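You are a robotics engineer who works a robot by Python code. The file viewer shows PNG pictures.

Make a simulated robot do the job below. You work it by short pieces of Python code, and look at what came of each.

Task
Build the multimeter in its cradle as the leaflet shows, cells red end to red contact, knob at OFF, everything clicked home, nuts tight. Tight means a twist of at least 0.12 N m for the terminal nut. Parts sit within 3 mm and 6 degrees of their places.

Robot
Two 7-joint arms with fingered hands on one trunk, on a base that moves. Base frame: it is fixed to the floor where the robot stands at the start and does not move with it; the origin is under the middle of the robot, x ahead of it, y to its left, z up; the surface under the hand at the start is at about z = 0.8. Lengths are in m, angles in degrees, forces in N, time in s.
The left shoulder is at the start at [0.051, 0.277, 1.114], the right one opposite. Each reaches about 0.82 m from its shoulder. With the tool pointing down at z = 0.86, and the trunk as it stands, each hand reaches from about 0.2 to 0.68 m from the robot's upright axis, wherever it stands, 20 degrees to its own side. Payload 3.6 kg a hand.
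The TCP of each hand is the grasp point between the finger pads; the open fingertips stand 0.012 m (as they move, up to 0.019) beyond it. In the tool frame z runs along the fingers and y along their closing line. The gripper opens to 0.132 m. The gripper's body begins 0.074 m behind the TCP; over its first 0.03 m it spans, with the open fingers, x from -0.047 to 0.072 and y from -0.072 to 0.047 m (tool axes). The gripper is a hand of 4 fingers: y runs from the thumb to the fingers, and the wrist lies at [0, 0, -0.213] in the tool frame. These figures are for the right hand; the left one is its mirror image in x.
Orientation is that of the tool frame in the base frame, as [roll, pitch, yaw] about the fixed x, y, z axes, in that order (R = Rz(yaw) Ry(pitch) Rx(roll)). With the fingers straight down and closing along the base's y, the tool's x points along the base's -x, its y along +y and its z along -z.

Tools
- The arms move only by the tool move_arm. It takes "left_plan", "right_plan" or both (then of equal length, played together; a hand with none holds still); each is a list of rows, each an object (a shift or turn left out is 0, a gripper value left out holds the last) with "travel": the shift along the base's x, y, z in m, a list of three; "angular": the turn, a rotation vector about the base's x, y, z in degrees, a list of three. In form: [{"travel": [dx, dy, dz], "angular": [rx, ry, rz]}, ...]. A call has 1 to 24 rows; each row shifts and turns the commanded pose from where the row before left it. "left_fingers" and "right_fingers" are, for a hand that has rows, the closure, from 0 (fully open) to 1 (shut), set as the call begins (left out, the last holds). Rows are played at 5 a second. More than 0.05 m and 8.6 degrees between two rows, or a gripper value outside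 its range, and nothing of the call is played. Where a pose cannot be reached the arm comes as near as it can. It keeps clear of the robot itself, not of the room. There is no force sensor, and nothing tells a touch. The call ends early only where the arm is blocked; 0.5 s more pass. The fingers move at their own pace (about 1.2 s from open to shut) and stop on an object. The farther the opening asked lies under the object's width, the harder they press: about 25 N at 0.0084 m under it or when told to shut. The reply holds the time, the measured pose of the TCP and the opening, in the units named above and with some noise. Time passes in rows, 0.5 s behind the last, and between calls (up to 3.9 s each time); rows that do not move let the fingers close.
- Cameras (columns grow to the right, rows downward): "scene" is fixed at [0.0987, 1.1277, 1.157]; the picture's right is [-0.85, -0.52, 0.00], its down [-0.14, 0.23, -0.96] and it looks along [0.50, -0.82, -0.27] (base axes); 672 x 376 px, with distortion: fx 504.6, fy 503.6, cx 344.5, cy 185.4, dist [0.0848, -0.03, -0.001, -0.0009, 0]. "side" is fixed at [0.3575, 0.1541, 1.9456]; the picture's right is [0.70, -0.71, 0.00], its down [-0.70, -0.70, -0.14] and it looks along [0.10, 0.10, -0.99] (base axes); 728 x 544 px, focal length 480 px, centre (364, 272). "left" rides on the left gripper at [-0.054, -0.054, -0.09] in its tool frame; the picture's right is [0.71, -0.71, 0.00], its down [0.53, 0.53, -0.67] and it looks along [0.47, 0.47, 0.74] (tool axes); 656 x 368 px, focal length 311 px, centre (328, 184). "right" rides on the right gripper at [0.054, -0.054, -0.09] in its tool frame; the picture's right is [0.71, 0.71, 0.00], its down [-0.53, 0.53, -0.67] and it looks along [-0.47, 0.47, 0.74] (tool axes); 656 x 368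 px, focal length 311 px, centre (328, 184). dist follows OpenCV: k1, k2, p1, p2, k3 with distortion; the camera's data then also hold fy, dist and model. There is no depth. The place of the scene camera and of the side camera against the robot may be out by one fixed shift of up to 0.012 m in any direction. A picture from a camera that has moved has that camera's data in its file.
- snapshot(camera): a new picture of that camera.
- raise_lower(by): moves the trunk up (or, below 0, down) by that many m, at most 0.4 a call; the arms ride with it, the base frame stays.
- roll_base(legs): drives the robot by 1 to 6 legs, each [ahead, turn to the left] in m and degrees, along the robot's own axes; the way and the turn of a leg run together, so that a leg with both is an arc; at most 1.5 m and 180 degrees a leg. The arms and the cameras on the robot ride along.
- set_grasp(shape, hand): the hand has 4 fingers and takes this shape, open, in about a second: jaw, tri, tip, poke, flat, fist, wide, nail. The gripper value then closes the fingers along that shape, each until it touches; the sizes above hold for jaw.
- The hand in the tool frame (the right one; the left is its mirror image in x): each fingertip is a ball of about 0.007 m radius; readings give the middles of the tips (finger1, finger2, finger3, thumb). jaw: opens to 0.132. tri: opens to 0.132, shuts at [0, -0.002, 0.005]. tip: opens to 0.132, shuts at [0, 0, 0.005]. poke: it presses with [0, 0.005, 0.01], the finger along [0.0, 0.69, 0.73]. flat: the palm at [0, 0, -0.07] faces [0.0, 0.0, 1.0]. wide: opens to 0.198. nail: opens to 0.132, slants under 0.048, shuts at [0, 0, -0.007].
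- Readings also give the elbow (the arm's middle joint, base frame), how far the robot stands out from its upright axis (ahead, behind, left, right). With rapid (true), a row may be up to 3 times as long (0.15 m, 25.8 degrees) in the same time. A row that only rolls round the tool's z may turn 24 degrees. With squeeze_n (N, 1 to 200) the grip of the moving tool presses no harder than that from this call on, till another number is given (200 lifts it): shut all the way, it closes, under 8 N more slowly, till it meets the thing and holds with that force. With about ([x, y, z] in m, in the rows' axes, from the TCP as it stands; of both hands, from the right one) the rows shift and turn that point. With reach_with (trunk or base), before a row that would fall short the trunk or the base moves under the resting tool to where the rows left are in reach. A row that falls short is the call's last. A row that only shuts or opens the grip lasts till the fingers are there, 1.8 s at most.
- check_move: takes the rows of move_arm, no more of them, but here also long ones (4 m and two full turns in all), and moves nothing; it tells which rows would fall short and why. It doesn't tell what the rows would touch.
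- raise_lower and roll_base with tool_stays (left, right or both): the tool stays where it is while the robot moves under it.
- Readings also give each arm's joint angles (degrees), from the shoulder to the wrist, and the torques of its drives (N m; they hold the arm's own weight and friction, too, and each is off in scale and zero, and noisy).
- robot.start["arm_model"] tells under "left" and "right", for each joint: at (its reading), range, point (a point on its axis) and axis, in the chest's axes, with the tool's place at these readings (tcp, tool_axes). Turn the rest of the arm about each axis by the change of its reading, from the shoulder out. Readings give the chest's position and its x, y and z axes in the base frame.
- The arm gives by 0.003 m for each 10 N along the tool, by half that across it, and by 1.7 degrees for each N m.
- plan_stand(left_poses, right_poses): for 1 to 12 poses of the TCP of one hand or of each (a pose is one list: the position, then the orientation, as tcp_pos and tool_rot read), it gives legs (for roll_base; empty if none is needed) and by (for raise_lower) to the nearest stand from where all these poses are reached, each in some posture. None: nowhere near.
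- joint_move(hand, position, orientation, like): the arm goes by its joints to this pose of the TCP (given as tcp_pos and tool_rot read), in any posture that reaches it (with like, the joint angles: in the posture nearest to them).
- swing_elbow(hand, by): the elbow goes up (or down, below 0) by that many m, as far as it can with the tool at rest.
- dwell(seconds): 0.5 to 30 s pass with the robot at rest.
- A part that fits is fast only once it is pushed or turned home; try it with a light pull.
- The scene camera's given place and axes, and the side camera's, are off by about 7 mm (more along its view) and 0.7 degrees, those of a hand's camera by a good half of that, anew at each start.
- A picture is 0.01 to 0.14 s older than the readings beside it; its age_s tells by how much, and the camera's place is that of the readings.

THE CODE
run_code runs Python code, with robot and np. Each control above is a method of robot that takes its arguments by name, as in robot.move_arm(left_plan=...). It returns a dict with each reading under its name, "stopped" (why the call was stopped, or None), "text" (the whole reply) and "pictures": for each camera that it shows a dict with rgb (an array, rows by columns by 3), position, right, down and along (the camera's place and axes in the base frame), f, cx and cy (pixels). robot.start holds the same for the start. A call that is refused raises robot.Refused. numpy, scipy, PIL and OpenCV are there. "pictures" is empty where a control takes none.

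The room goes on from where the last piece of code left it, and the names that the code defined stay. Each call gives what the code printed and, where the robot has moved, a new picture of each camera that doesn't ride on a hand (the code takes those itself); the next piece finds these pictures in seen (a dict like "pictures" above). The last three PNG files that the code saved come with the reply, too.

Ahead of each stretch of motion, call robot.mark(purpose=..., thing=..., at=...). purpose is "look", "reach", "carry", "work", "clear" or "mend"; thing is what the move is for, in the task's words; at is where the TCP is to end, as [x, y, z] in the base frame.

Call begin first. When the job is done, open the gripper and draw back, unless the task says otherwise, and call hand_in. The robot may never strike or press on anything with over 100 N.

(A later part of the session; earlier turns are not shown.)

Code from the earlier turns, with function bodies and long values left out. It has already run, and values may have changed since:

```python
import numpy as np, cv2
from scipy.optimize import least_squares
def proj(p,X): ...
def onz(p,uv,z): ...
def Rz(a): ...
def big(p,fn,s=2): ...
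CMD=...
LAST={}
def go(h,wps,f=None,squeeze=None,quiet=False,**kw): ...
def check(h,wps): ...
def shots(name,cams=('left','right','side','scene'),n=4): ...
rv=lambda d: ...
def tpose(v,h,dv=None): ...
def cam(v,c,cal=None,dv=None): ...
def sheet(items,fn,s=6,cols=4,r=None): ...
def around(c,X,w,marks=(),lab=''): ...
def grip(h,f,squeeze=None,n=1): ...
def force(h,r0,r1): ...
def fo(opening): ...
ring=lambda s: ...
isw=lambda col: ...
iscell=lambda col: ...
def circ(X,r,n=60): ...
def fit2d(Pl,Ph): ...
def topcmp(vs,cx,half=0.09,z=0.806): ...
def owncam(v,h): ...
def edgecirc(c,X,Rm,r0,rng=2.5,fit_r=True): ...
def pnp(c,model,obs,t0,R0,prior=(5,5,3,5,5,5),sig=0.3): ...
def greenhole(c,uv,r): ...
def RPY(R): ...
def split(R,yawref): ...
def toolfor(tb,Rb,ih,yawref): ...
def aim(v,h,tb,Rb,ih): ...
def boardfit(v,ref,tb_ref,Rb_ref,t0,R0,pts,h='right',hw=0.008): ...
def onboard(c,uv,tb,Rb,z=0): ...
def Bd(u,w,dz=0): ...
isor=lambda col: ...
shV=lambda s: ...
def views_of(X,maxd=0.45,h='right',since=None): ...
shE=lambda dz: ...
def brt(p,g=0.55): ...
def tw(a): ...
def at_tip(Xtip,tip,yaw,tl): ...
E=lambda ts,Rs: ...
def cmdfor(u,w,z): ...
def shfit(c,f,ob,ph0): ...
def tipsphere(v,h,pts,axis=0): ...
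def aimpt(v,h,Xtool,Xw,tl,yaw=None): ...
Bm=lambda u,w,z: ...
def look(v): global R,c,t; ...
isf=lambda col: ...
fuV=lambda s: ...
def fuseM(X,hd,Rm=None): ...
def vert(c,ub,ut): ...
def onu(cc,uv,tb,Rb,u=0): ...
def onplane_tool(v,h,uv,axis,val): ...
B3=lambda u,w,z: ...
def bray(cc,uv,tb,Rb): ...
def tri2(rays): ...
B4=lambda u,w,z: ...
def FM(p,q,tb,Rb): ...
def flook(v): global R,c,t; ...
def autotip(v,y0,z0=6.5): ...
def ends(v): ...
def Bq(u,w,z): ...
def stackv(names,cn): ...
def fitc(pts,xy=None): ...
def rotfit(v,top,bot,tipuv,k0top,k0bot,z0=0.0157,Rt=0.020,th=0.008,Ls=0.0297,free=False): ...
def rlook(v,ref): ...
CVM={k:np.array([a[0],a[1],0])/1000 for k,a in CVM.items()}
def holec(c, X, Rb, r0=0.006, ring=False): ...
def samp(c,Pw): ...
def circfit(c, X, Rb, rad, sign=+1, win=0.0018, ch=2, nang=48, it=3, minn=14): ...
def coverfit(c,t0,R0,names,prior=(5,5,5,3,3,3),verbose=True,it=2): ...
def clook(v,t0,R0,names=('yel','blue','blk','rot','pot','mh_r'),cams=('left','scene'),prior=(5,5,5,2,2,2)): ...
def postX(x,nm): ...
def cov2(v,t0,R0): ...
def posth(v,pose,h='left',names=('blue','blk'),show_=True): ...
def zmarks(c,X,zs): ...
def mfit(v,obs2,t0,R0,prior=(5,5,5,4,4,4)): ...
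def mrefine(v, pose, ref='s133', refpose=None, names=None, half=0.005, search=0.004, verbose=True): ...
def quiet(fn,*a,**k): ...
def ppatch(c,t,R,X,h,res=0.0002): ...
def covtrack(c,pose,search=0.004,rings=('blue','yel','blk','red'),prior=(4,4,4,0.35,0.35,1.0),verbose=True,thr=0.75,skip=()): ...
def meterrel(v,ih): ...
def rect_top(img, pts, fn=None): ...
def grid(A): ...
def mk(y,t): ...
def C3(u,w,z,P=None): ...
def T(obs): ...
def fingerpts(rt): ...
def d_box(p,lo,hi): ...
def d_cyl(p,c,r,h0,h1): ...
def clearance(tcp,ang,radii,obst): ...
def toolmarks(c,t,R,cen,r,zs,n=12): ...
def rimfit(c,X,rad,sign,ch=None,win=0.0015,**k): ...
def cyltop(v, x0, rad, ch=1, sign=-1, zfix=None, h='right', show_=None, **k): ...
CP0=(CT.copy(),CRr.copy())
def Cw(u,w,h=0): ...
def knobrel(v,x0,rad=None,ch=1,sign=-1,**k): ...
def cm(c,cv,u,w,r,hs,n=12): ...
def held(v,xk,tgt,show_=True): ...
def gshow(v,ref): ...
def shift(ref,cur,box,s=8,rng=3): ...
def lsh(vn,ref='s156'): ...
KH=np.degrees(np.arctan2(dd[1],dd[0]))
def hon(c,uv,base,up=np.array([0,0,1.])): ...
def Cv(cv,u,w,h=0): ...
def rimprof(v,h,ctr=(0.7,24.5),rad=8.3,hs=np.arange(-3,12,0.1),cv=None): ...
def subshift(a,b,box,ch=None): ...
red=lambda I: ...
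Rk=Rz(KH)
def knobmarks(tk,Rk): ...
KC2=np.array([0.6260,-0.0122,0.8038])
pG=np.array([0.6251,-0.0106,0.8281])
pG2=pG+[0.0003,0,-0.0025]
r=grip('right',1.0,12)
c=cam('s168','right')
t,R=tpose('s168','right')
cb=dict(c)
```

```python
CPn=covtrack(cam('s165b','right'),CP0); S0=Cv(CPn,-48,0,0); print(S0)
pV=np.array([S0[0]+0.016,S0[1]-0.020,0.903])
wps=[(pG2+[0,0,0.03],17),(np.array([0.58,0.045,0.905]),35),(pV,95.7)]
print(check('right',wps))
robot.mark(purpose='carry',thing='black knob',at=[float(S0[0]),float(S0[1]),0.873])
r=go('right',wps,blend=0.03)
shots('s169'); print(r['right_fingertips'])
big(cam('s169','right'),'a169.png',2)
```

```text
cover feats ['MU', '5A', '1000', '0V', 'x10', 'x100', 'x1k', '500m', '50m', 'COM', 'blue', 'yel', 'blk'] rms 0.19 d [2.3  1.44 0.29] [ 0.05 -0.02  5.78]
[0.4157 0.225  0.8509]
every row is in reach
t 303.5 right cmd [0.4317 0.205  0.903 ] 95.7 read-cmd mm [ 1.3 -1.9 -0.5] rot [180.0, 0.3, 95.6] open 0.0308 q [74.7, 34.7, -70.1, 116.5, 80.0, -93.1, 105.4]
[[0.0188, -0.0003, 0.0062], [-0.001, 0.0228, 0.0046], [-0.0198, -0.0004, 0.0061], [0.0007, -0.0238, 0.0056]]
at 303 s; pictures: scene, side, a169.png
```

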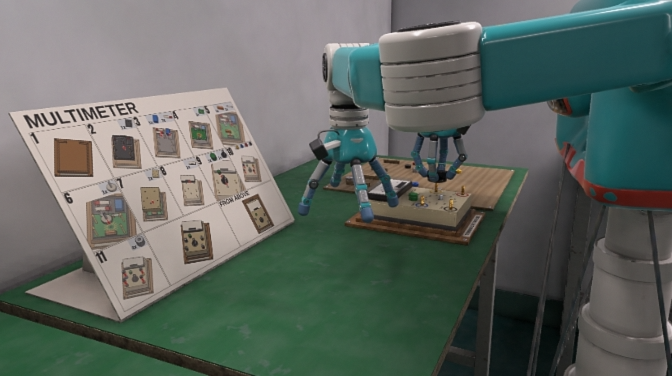

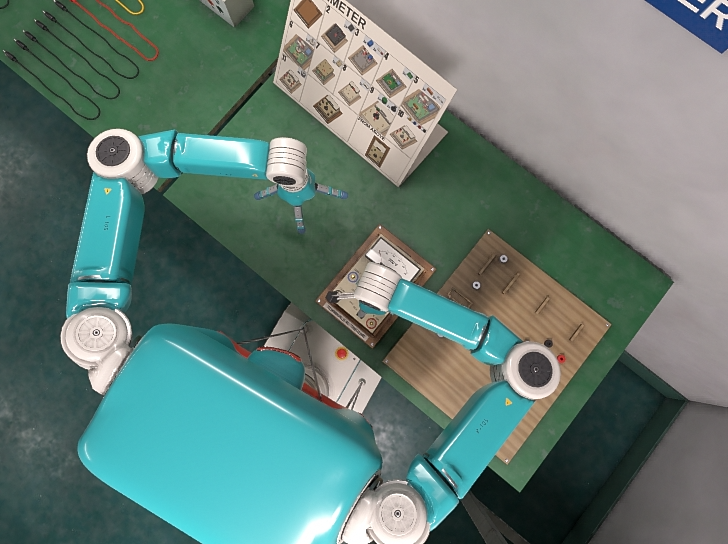

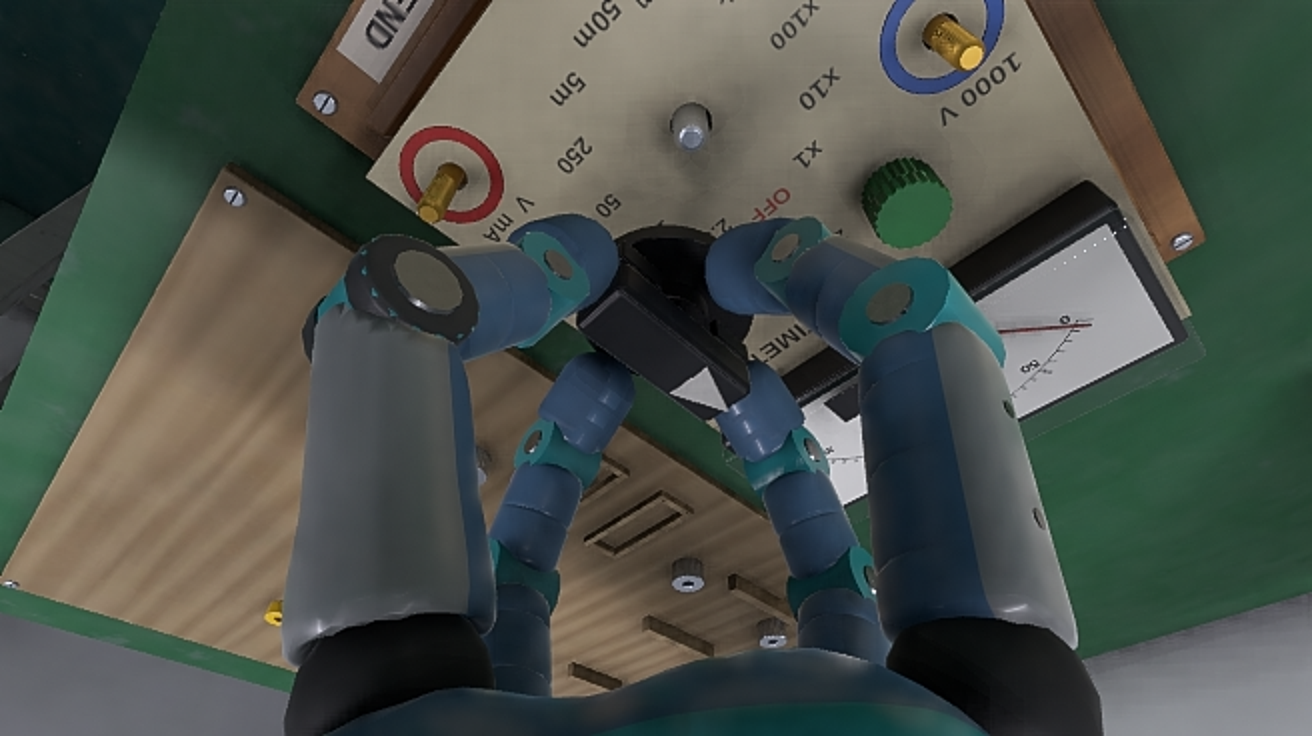

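```python
c=cam('s169','right'); t,R=tpose('s169','right'); cv=covtrack(c,CP0)
def gam(c,g=0.55):
    cb=dict(c); cb['rgb']=(255*(c['rgb']/255.)**g).astype(np.uint8); return cb
def circ(cv,u,w,h,r,n=32): return np.array([Cv(cv,u+r*np.cos(a),w+r*np.sin(a),h) for a in np.linspace(0,2*np.pi,n,endpoint=False)])
items=[around(c,Cv(cv,-48,0,5),22,[circ(cv,-48,0,0,4.8),circ(cv,-48,0,9.4,3),circ(cv,-48,0,8.4,4)],'shaft'),
       around(c,Cv(cv,1,24,7),32,[circ(cv,0.5,24.8,0.3,8.3),circ(cv,0.5,24.8,13,8.3)],'green')]
cl=cam('s169','left')
items+=[(gam(cam(v,'right')),(270,100,400,230),[],v) for v in ('s168','s169')]
sheet(items,'k169.png',r=700,cols=2)
sheet([(cl,(240,290,340,368),[],'l')],'l169.png',s=9)
```

```text
cover feats ['ME', '0V', 'x1', 'x10', '50', '250', '5m', 'blue', 'red'] rms 0.15 d [1.74 0.83 0.13] [0.   0.02 5.88]
at 303 s; pictures: k169.png, l169.png
```

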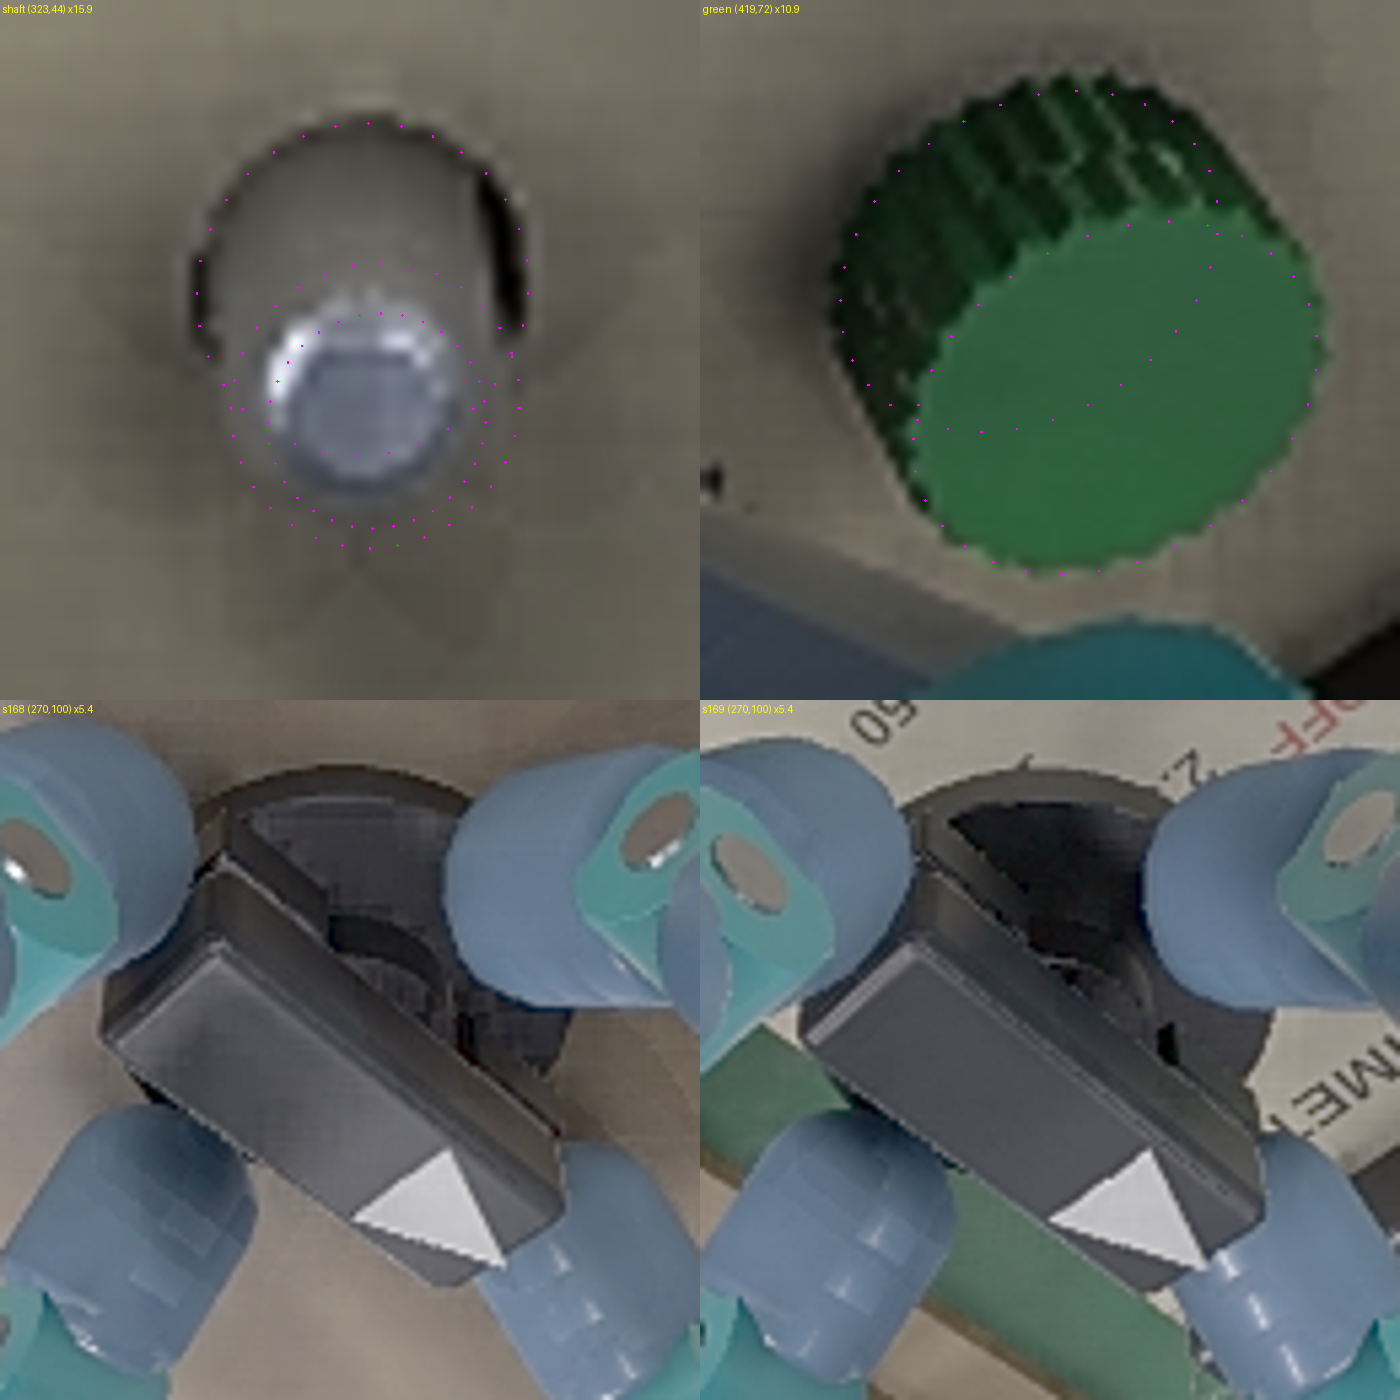

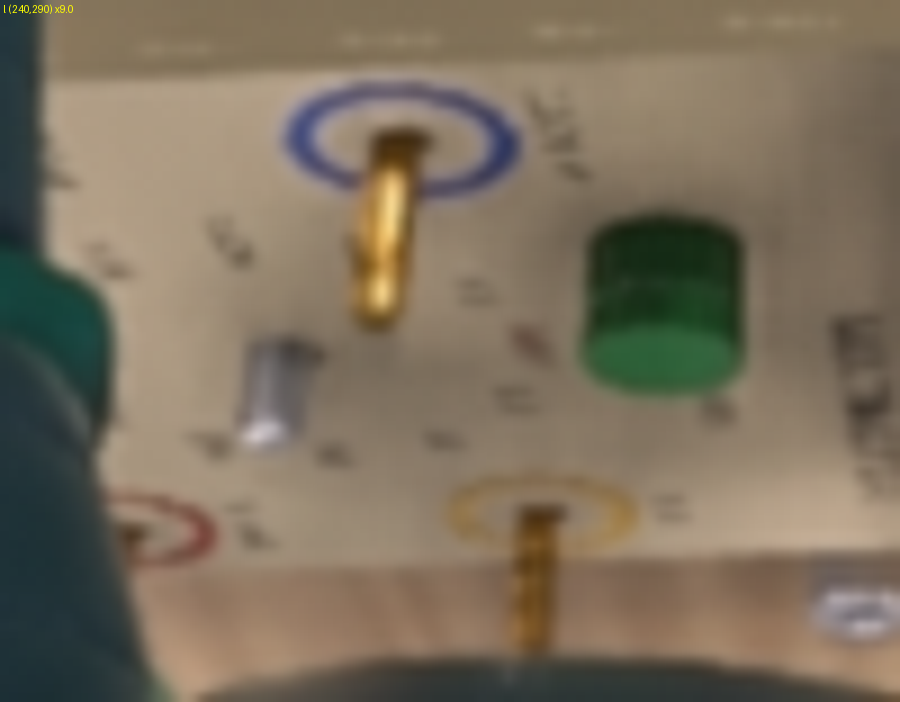

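```python
from scipy.ndimage import map_coordinates
def edgepts(c,P,N,sign,win=2.5,ch=None,thr=2.0):
    """P: 3D edge points, N: 3D outward normals (small); returns 2D points and 2D normals"""
    g=c['rgb'].astype(float); g=g.mean(-1) if ch is None else (ch(g) if callable(ch) else g[...,ch])
    out=[]
    for i,(p,tn) in enumerate(zip(P,N)):
        u=proj(c,p); tg=proj(c,p+tn[1]*1e-4)-u; tg/=np.linalg.norm(tg); n=np.array([-tg[1],tg[0]])
        if n@(proj(c,p+tn[0]*1e-4)-u)<0: n=-n
        s=np.linspace(-win,win,41); q=u+s[:,None]*n
        v=np.mean([map_coordinates(g,[(q+k*tg)[:,1],(q+k*tg)[:,0]],order=3,mode='nearest') for k in (-0.7,0,0.7)],0)
        d=sign*np.gradient(v,s); k=d[3:-3].argmax()+3
        if d[k]<thr: continue
        w=np.clip(d-0.4*d[k],0,None)*(np.abs(s-s[k])<1.2); out.append((i,u+n*(w@s/w.sum()),n))
    return out
def knobedges(par):
    xt,xb,wb,zt,rs=par; P=[];N=[];S=[]
    tri=[np.array([xt,0,zt]),np.array([xb,wb,zt]),np.array([xb,-wb,zt])]; cen=np.mean(tri,0)
    for i in range(3):
        a,b=tri[i],tri[(i+1)%3]; tg=(b-a)/np.linalg.norm(b-a); n=np.cross(tg,[0,0,1]); n*=np.sign(n@(a-cen))
        for s in np.linspace(0.2,0.8,7): P.append(a+(b-a)*s); N.append((n,tg)); S.append(-1)
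    return P,N,S
def knobmodel(par,near,side):
    P,N,S=knobedges(par); rs=par[4]
    for a in np.radians(near): P.append(np.array([rs*np.cos(a),rs*np.sin(a),0.2])); N.append((np.array([np.cos(a),np.sin(a),0]),np.array([-np.sin(a),np.cos(a),0]))); S.append(1)
    for a in np.radians(side): P.append(np.array([rs*np.cos(a),rs*np.sin(a),4.5])); N.append((np.array([np.cos(a),np.sin(a),0]),np.array([-np.sin(a),np.cos(a),0]))); S.append(1)
    return np.array(P)/1000,np.array(N),np.array(S)
def kobs(c,tk,Rk,par,near,side,win=2.5):
    P,N,S=knobmodel(par,near,side); Pw=tk+P@Rk.T; Nw=N@Rk.T; o=[]
    for sg in (-1,1):
        idx=np.where(S==sg)[0]; o+=[(idx[i],u,n) for i,u,n in edgepts(c,Pw[idx],Nw[idx],sg,win)]
    return o
near=np.linspace(108,165,16); side=np.linspace(35,50,5)
par=np.array([18.3,5.4,5,21.6,19.0])
c7=cam('s167','right'); o7=kobs(c7,KC2,Rz(KH),par,np.linspace(70,165,24),side)
def res7(x):
    p=np.r_[x[:3],21.6,x[3]]; P,_,_=knobmodel(p,np.linspace(70,165,24),side); tk=KC2+np.r_[x[4:6],0]/1000; Rk_=Rz(KH+x[6])
    return np.r_[[(proj(c7,tk+Rk_@P[i])-u)@n for i,u,n in o7],0.3*(x[3]-19)]
f7=least_squares(res7,[18.3,5.4,5,19,0,0,0],loss='soft_l1',f_scale=0.2); print(np.round(f7.x,2),np.std(f7.fun),len(o7))
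parK=np.r_[f7.x[:3],21.6,f7.x[3]]
def knobfit(v,x0=(0.67,-0.7,19.3),prior=(0.6,0.5,1.5,0.7,1.5,3),fix=None):
    c=cam(v,'right'); t,R=tpose(v,'right'); RK0=np.array([[0,1,0],[1,0,0],[0,0,-1.]])
    x=np.r_[x0,0,0,0]; xp=x.copy()
    pose=lambda x:(t+R@x[:3]/1000,R@rv(x[3:])@RK0)
    P,_,_=knobmodel(parK,near,side)
    for it in range(3):
        o=kobs(c,*pose(x),parK,near,side,win=3.5 if it==0 else 2)
        def res(x):
            tk,Rk_=pose(x); return np.r_[[(proj(c,tk+Rk_@P[i])-u)@n/0.35 for i,u,n in o],(x-xp)/np.array(prior)]
        f=least_squares(res,x,loss='soft_l1'); x=f.x
    print(v,'knob in tool',np.round(x,2),'n',len(o),'rms',round(np.std(f.fun[:-6])*0.35,2))
    return x,pose(x)
for v in ('s168','s169'): xk,pk=knobfit(v)
x7,_=knobfit('s167',x0=(0.67,0,23.3)); t7,R7=tpose('s167','right'); print('expected',np.round(R7.T@(KC2+np.r_[f7.x[4:6],0]/1000-t7)*1000,2))
```

```text
[18.74  5.87  5.07 19.08 -0.24 -0.28  0.11] 0.5521118476368088 50
s168 knob in tool [-0.6   0.05 20.52 -0.   -0.06  0.02] n 42 rms 0.41
s169 knob in tool [-0.58  0.08 20.   -0.46 -0.65  0.07] n 41 rms 0.17
s167 knob in tool [ 0.53  0.24 23.23 -0.1   0.33 -0.28] n 42 rms 0.1
expected [ 0.49  0.26 23.3 ]
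at 303 s; pictures: none, as the robot has not moved
```

```python
RK0=np.array([[0,1,0],[1,0,0],[0,0,-1.]])
ihK=(np.array([-0.4,-0.1,19.8])/1000, RK0)
SH=np.array([-48.6,0.05])
pa,ya,tl=aim('s169','right',Cv(cv,SH[0],SH[1],12.5),cv[1],ihK); print(pa,ya,tl)
r=go('right',[(np.r_[pa[:2],pa[2]+0.012],ya),(pa,ya)],blend=0.008,v=0.012)
shots('s170',['right','left'])
def kstate(v,xk=None):
    c=cam(v,'right'); cv=covtrack(c,CP0,verbose=False); t,R=tpose(v,'right')
    x,(tk,Rk_)=knobfit(v,x0=(-0.4,-0.1,19.8))
    print('knob in cover',np.round(cv[1].T@(tk-cv[0])*1000,2),RPY(cv[1].T@Rk_),'TCP',np.round(cv[1].T@(t-cv[0])*1000,2),'cover d',np.round((cv[0]-CP0[0])*1000,1))
    return cv,tk,Rk_
cv,tk,Rk_=kstate('s170')
big(cam('s170','right'),'a170.png',2)
sheet([(cam('s170','left'),(240,290,340,368),[],'l')],'l170.png',s=10)
```

```text
[0.4138 0.2268 0.8841] 95.99762161945864 (np.float64(0.24265342275334179), np.float64(-0.009299819810494214))
t 304.8 right cmd [0.4138 0.2268 0.8841] 96.0 read-cmd mm [ 2.1 -1.7 -1.8] rot [-179.9, 0.3, 96.0] open 0.0308 q [74.3, 29.3, -72.4, 114.1, 77.3, -92.3, 107.7]
s170 knob in tool [-0.5  -0.04 19.81 -0.46 -0.72  0.07] n 41 rms 0.15
knob in cover [-48.15   0.6   13.15] [-0.95 -0.35  0.03] TCP [-48.08   1.18  32.96] cover d [ 1.9  1.  -0.8]
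at 305 s; pictures: scene, side, a170.png, l170.png
```

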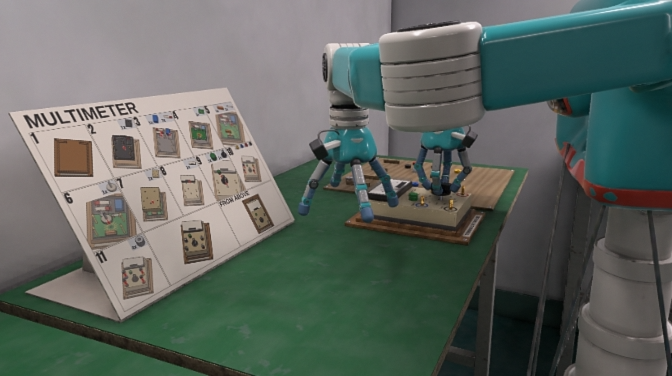

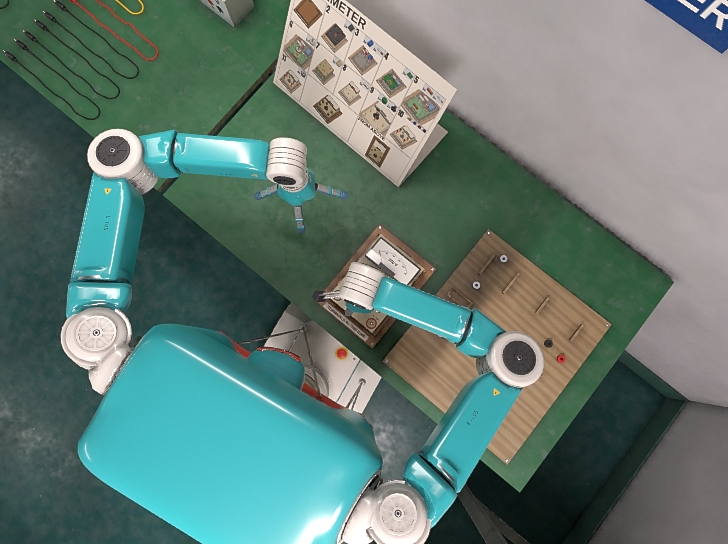

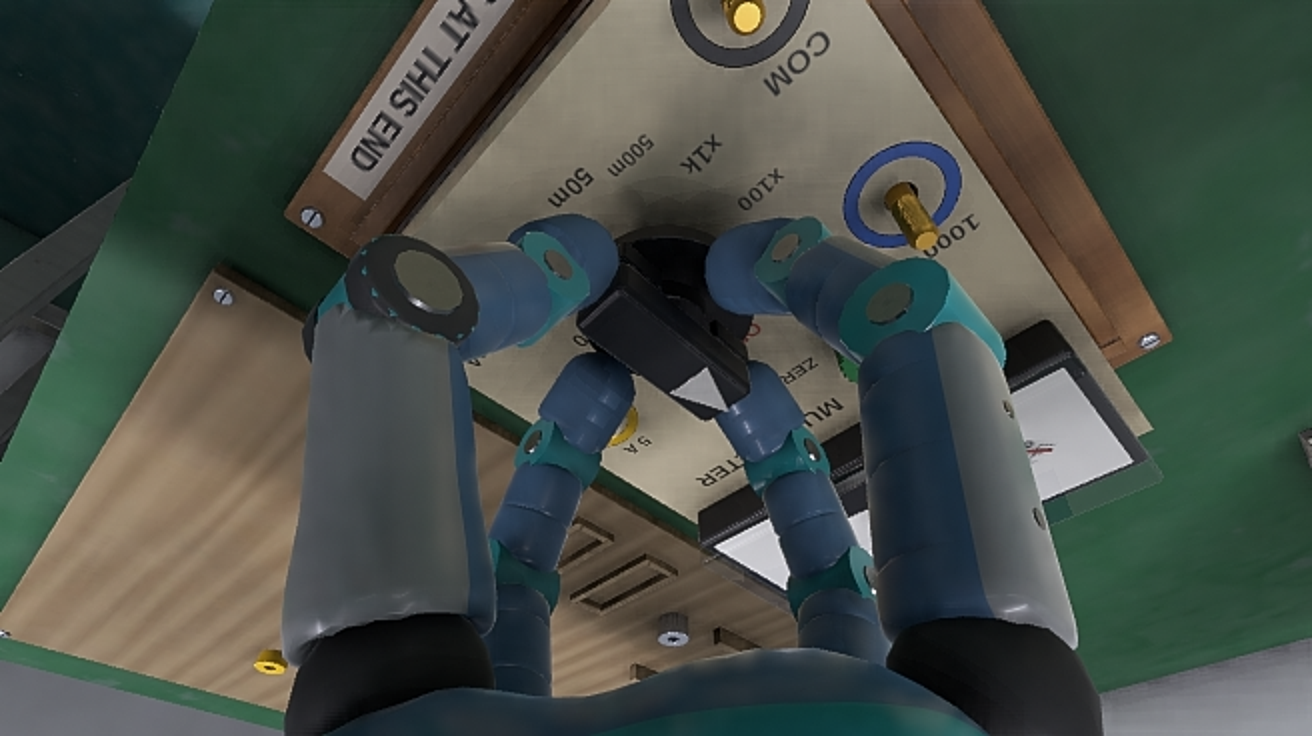

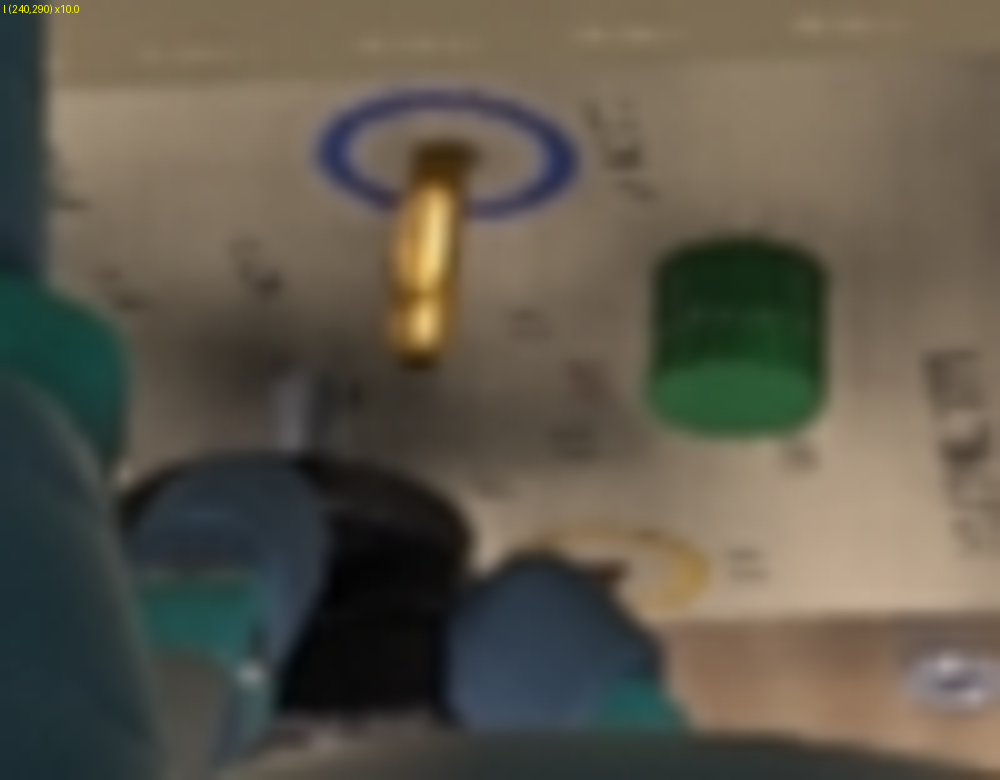

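```python
def leftcam(v,cv):
    """left camera with its principal point shifted so that the blue and yellow rings fit"""
    c=dict(cam(v,'left')); ds=[]
    for n_,ch in (('blue',0),('yel',2)):
        X=cv[0]+cv[1]@CVM[n_]; o=circfit(c,X,cv[1],0.0124,+1,ch=ch,win=0.003,minn=16)
        if o: ds.append(proj(c,o[0])-proj(c,X)); print(n_,np.round(ds[-1],2),round(o[1]*1000,2),round(o[2],2))
    return c,ds
cl,ds=leftcam('s170',cv)
d=ds[0]
a=np.linspace(0,2*np.pi,64,endpoint=False)
mk_=[proj(cl,tk+np.c_[0.019*np.cos(a),0.019*np.sin(a),0*a+z]@Rk_.T)+d for z in (0,0.0047)]
mk_+=[proj(cl,circ(cv,SH[0],SH[1],0,4,16))+d,proj(cl,circ(cv,0.5,24.8,13,8.3))+d,proj(cl,circ(cv,-25,50,0,12.4))+d]
sheet([(gam(cl),(240,295,330,365),mk_,'l')],'l170b.png',s=13)
```

```text
blue [-0.68  2.02] 12.46 0.23
yel [-0.34  1.76] 12.48 0.38
at 305 s; pictures: l170b.png
```

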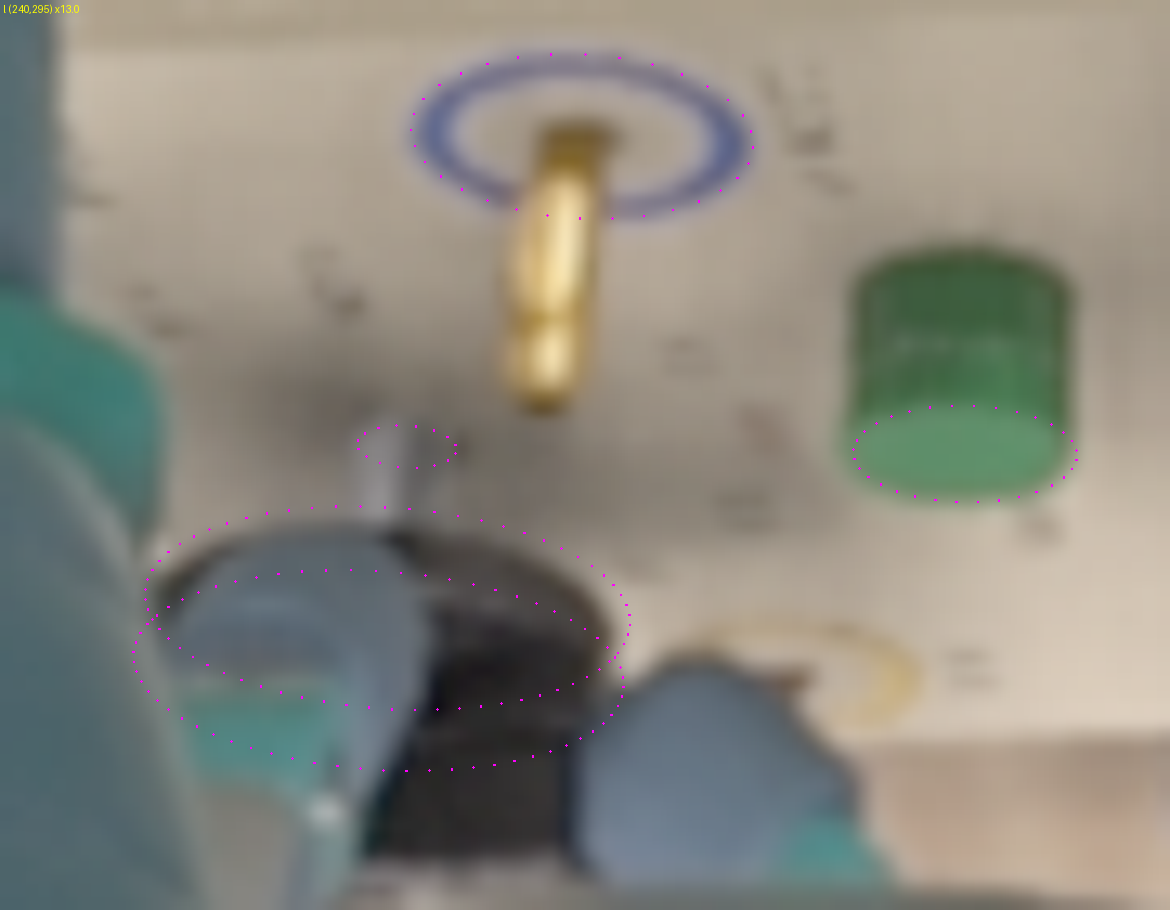

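```python
p1=CMD['right'][0]+[0.0002,-0.0009,0]; r0=LAST['r']
r=go('right',[(p1+[0,0,-0.002],ya),(p1+[0,0,-0.0085],ya)],v=0.003); print(force('right',r0,r)[:2])
shots('s171',['right','left'])
cv,tk,Rk_=kstate('s171')
def lview(v,cv,tk,Rk_,fn):
    cl,ds=leftcam(v,cv); d=ds[0]
    mk_=[proj(cl,tk+np.c_[0.019*np.cos(a),0.019*np.sin(a),0*a+z]@Rk_.T)+d for z in (0,0.0047)]
    mk_+=[proj(cl,circ(cv,0.5,24.8,13,8.3))+d,proj(cl,circ(cv,-25,50,0,12.4))+d]
    sheet([(cl,(240,295,330,365),mk_,'l'),(gam(cam(v,'right')),(270,90,400,220),[],v)],fn,r=800,cols=2)
lview('s171',cv,tk,Rk_,'l171.png')
```

```text
t 306.0 right cmd [0.414  0.2259 0.8756] 96.0 read-cmd mm [ 1.3 -2.8 -1.5] rot [-179.9, 0.3, 96.0] open 0.0308 q [73.4, 29.2, -73.2, 113.9, 76.1, -91.6, 107.5]
(np.float64(0.1), array([ 1.3,  1. , -0.9]))
s171 knob in tool [-0.46 -0.03 19.82 -0.47 -0.58 -0.02] n 41 rms 0.31
knob in cover [-48.47  -0.34   3.57] [-0.86 -0.39  0.16] TCP [-48.41   0.22  23.38] cover d [1.8 0.5 0.5]
blue [-0.44  0.54] 12.33 0.2
at 306 s; pictures: scene, side, l171.png
```

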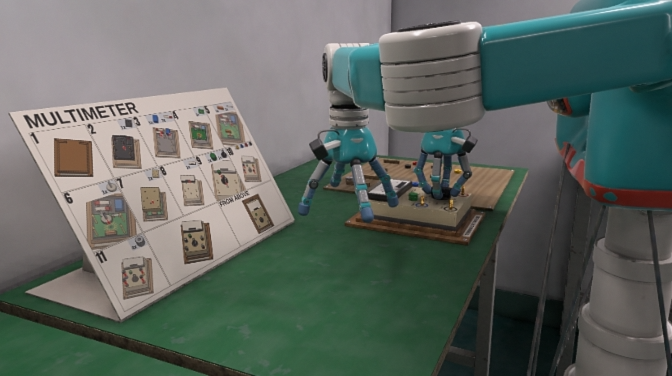

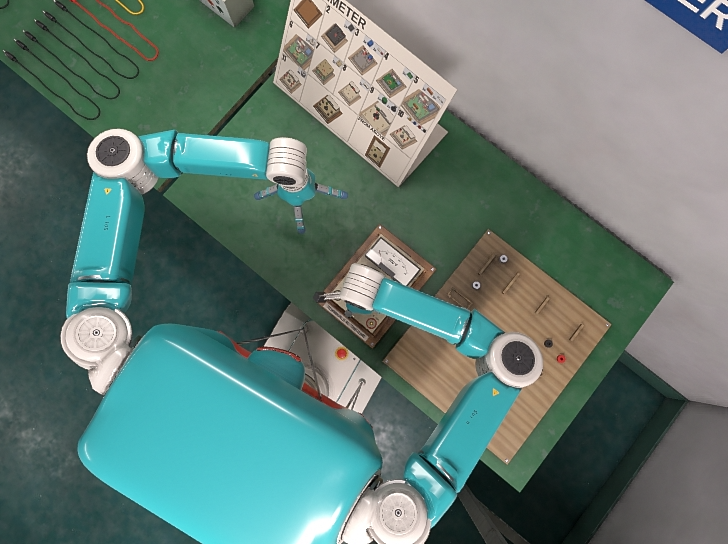

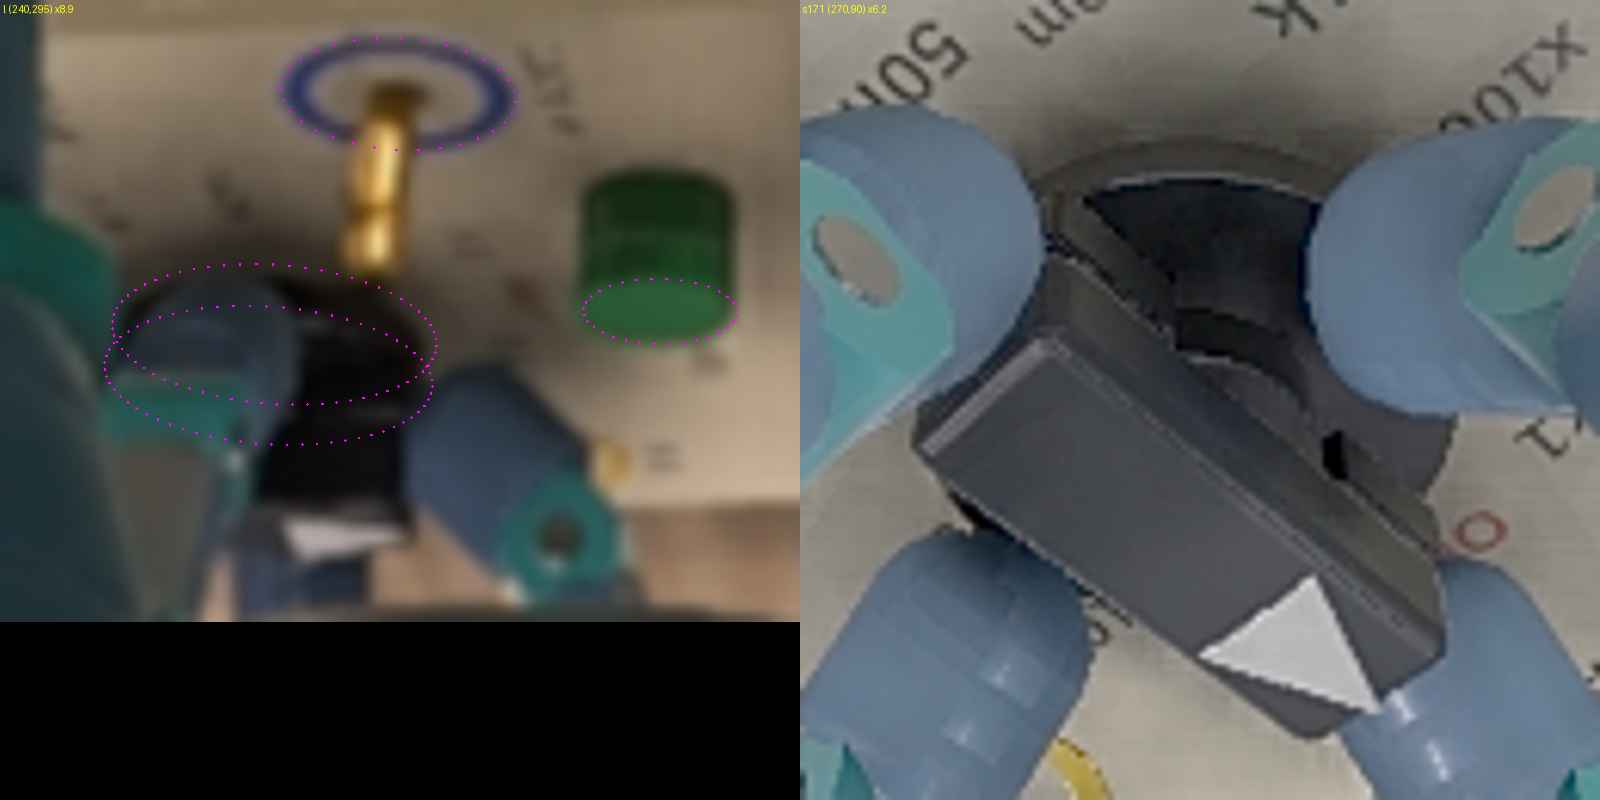

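```python
p2=CMD['right'][0].copy(); r0=LAST['r']
robot.mark(purpose='work',thing='black knob',at=list(p2+[0,0,-0.005]))
for k,dz in enumerate((-0.006,-0.0115)):
    r=go('right',[(p2+[0,0,dz],ya)],v=0.003); print(force('right',r0,r)[:2],r['right_fingertips'])
    v='s172_%d'%k; shots(v,['right','left']); cv,tk,Rk_=kstate(v)
lview(v,cv,tk,Rk_,'l172.png')
```

```text
t 306.9 right cmd [0.414  0.2259 0.8696] 96.0 read-cmd mm [ 0.4 -1.7  0.4] rot [-180.0, -0.1, 95.9] open 0.0314 q [72.9, 29.2, -73.6, 113.8, 75.3, -91.2, 107.3]
(np.float64(4.9), array([-0.2,  2.8,  3.3])) [[0.0188, -0.0003, 0.0062], [-0.001, 0.0228, 0.0046], [-0.0198, -0.0004, 0.0061], [-0.0004, -0.0227, 0.0053]]
s172_0 knob in tool [-0.73  0.04 19.73 -0.43 -0.62 -0.11] n 40 rms 0.1
knob in cover [-47.39  -0.5   -0.8 ] [-0.67 -0.49  0.21] TCP [-47.45   0.25  18.93] cover d [0.  0.6 0.2]
t 307.5 right cmd [0.414  0.2259 0.8641] 96.0 read-cmd mm [ 0.4 -1.5  5.5] rot [179.9, -0.1, 95.9] open 0.0317 q [72.8, 29.2, -73.6, 113.6, 75.1, -91.1, 107.2]
(np.float64(17.5), array([ 0.4, -2.4, 18.8])) [[0.0188, -0.0003, 0.0062], [-0.001, 0.0228, 0.0046], [-0.0198, -0.0004, 0.0061], [-0.0004, -0.0227, 0.0053]]
s172_1 knob in tool [-1.03  0.15 19.66 -0.34 -0.91  0.47] n 41 rms 0.13
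knob in cover [-47.35  -0.56  -0.83] [-0.93 -0.43 -0.34] TCP [-47.52   0.47  18.83] cover d [ 0.3 -0.2  0. ]
blue [ 0.89 -0.15] 12.41 0.23
yel [0.92 0.65] 12.33 0.51
at 308 s; pictures: scene, side, l172.png
```

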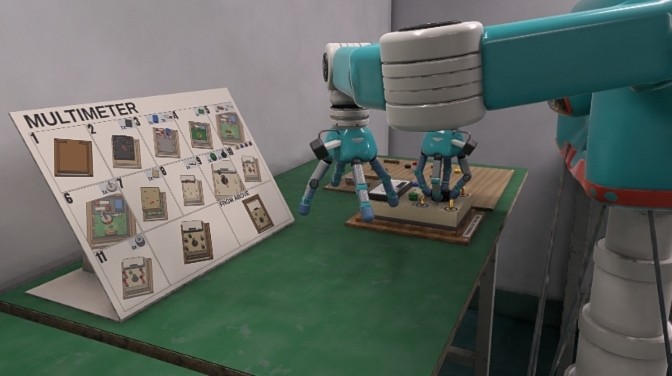

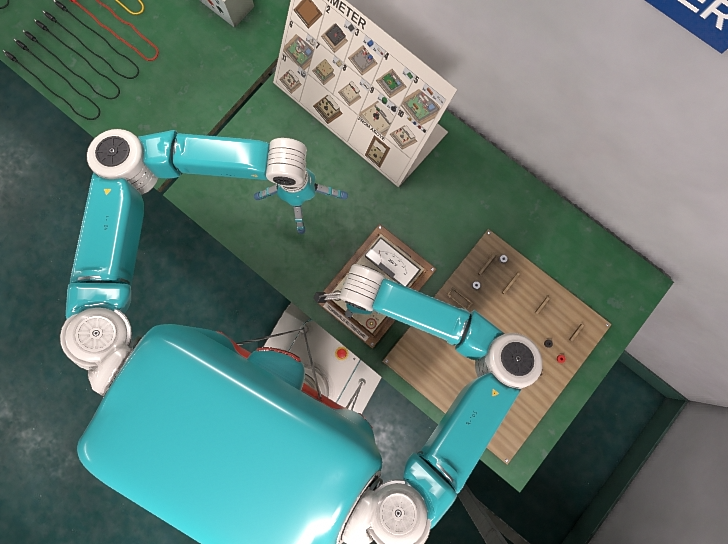

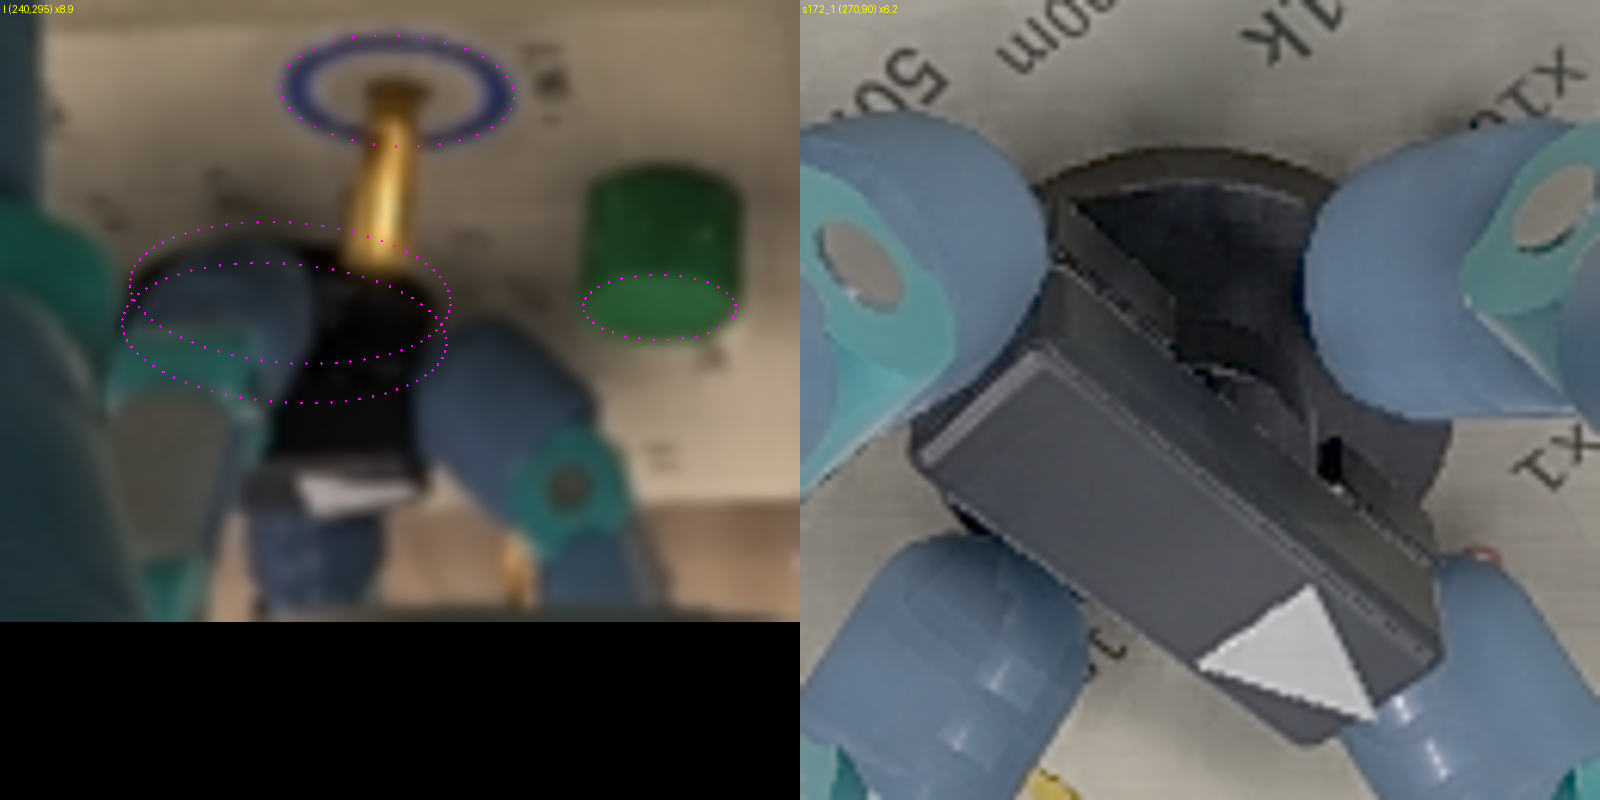

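```python
r=go('right',[(p2+[0,0,-0.0015],ya)],v=0.004); print(force('right',r0,r)[:2],r['right_fingertips'])
v='s173'; shots(v,['right','left']); cv,tk,Rk_=kstate(v)
La,Lb=cam('s172_1','left'),cam(v,'left')
for nm,box in dict(ring=(272,296,282,312),ring2=(291,296,300,312),meter=(340,295,352,312),green=(302,311,328,337),arrow=(272,346,289,355)).items():
    print(nm,np.round(subshift(La,Lb,box,red),2))
sheet([(cam(w,'left'),(240,270,370,368),[],w) for w in ('s172_1','s173')],'l173.png',r=800,cols=2)
```

```text
t 308.8 right cmd [0.414  0.2259 0.8741] 96.0 read-cmd mm [ 0.1 -1.8 -0.8] rot [-179.7, 0.1, 95.9] open 0.0313 q [73.6, 29.3, -73.9, 113.9, 76.1, -90.8, 107.6]
(np.float64(-3.3), array([-0.6, -0.3, -2.9])) [[0.0188, -0.0003, 0.0062], [-0.001, 0.0228, 0.0046], [-0.0198, -0.0004, 0.0061], [-0.0004, -0.0227, 0.0053]]
s173 knob in tool [-0.93  0.03 19.8   0.12 -0.85 -0.16] n 40 rms 0.15
knob in cover [-47.54  -0.56  -0.32] [-0.97 -0.58  0.25] TCP [-47.82   0.41  19.47] cover d [-0.5  0.2  2.3]
ring [-1.97  2.46]
ring2 [-1.8   2.21]
meter [-1.74  1.22]
green [-1.11  1.71]
arrow [-1.48  2.54]
at 309 s; pictures: scene, side, l173.png
```

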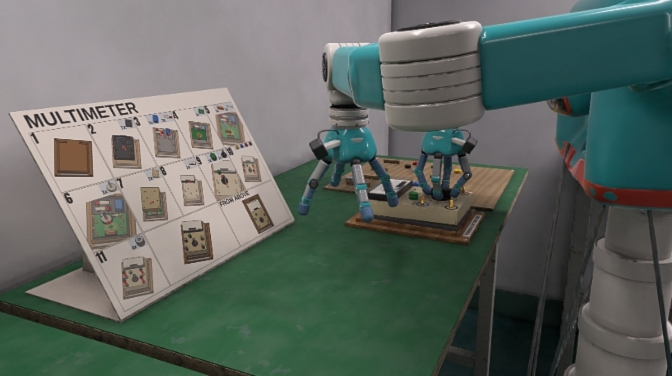

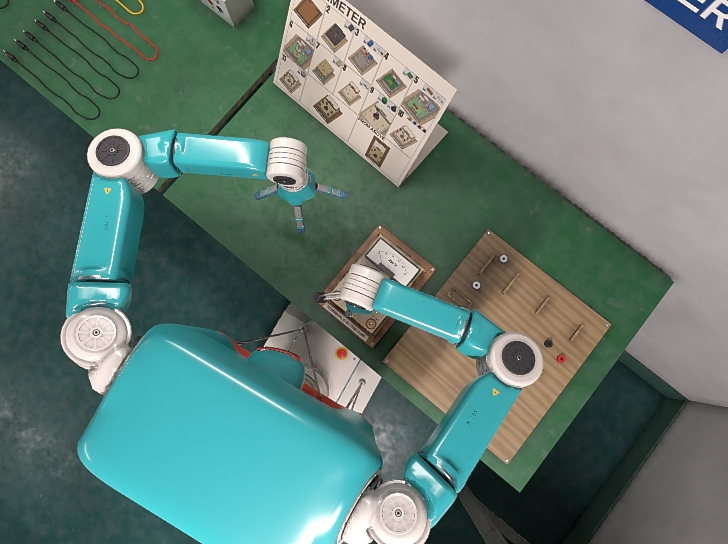

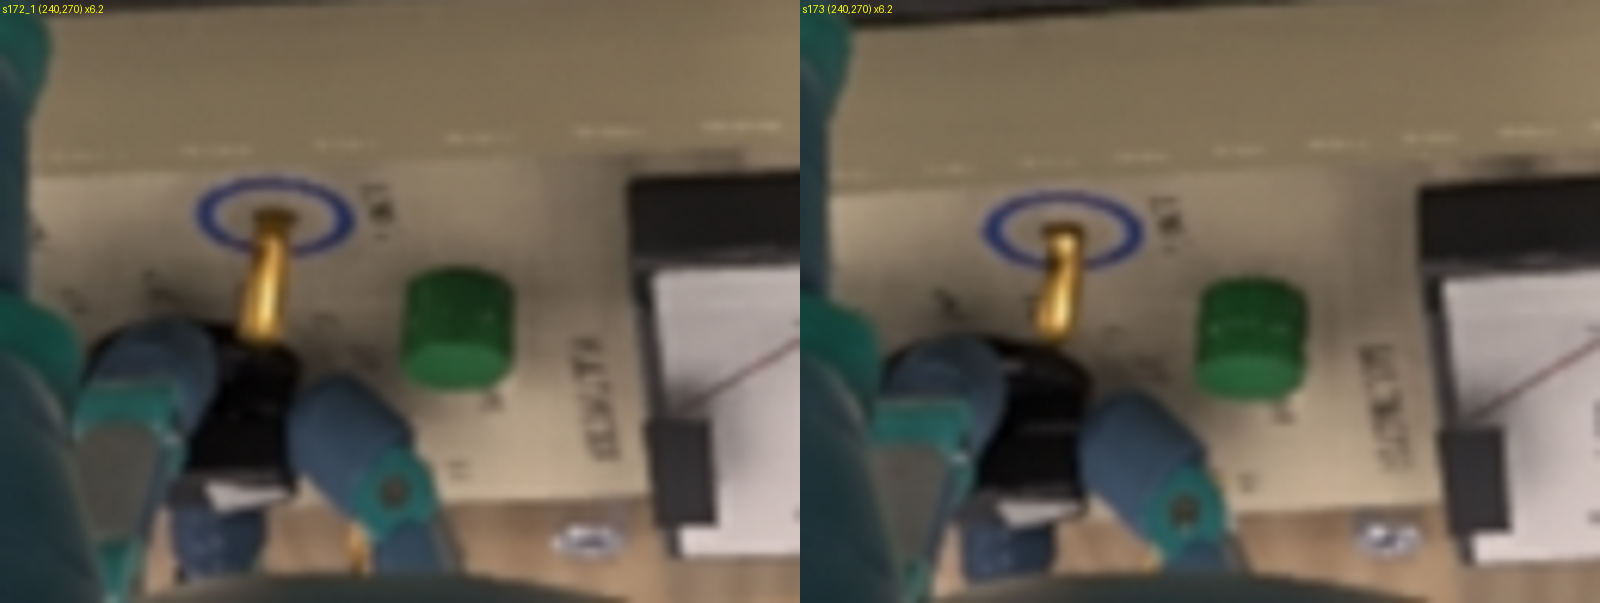

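```python
r=go('right',[(p2+[0.0003,0,-0.0068],ya)],v=0.003); print(force('right',r0,r)[:2],r['right_fingertips'])
v='s174'; shots(v,['right','left']); cv,tk,Rk_=kstate(v); print(RPY(cv[1]))
La,Lb=cam('s172_1','left'),cam(v,'left')
for nm,box in dict(ring=(272,296,282,312),ring2=(291,296,300,312),meter=(340,295,352,312),green=(302,311,328,337),arrow=(272,346,289,355),cradle=(415,232,438,248),post=(277,312,290,322)).items():
    print(nm,np.round(subshift(La,Lb,box,red),2))
sheet([(cam(w,'left'),(240,240,440,368),[],w) for w in ('s172_1','s174')],'l174.png',r=1000,cols=1)
```

```text
t 309.7 right cmd [0.4143 0.2259 0.8688] 96.0 read-cmd mm [ 0.2 -1.8  1. ] rot [-179.9, 0.1, 95.9] open 0.0307 q [73.3, 29.3, -74.2, 113.8, 75.5, -90.6, 107.5]
(np.float64(4.8), array([-0.2,  1.7,  3.8])) [[0.0188, -0.0003, 0.0062], [-0.001, 0.0228, 0.0046], [-0.0198, -0.0004, 0.0061], [0.0, -0.0241, 0.0048]]
s174 knob in tool [-0.85 -0.   19.61 -0.28 -0.53  0.02] n 40 rms 0.14
knob in cover [-47.48  -0.47  -0.66] [-0.64 -0.24  0.03] TCP [-47.47   0.42  18.95] cover d [0.3 0.4 0.1]
[0.08 0.08 5.89]
ring [-1.46  0.44]
ring2 [-1.46  0.55]
meter [-1.25  0.18]
green [-0.53  0.49]
arrow [-1.23  0.44]
cradle [-0.34  0.46]
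post [-0.62  0.33]
at 310 s; pictures: scene, side, l174.png
```

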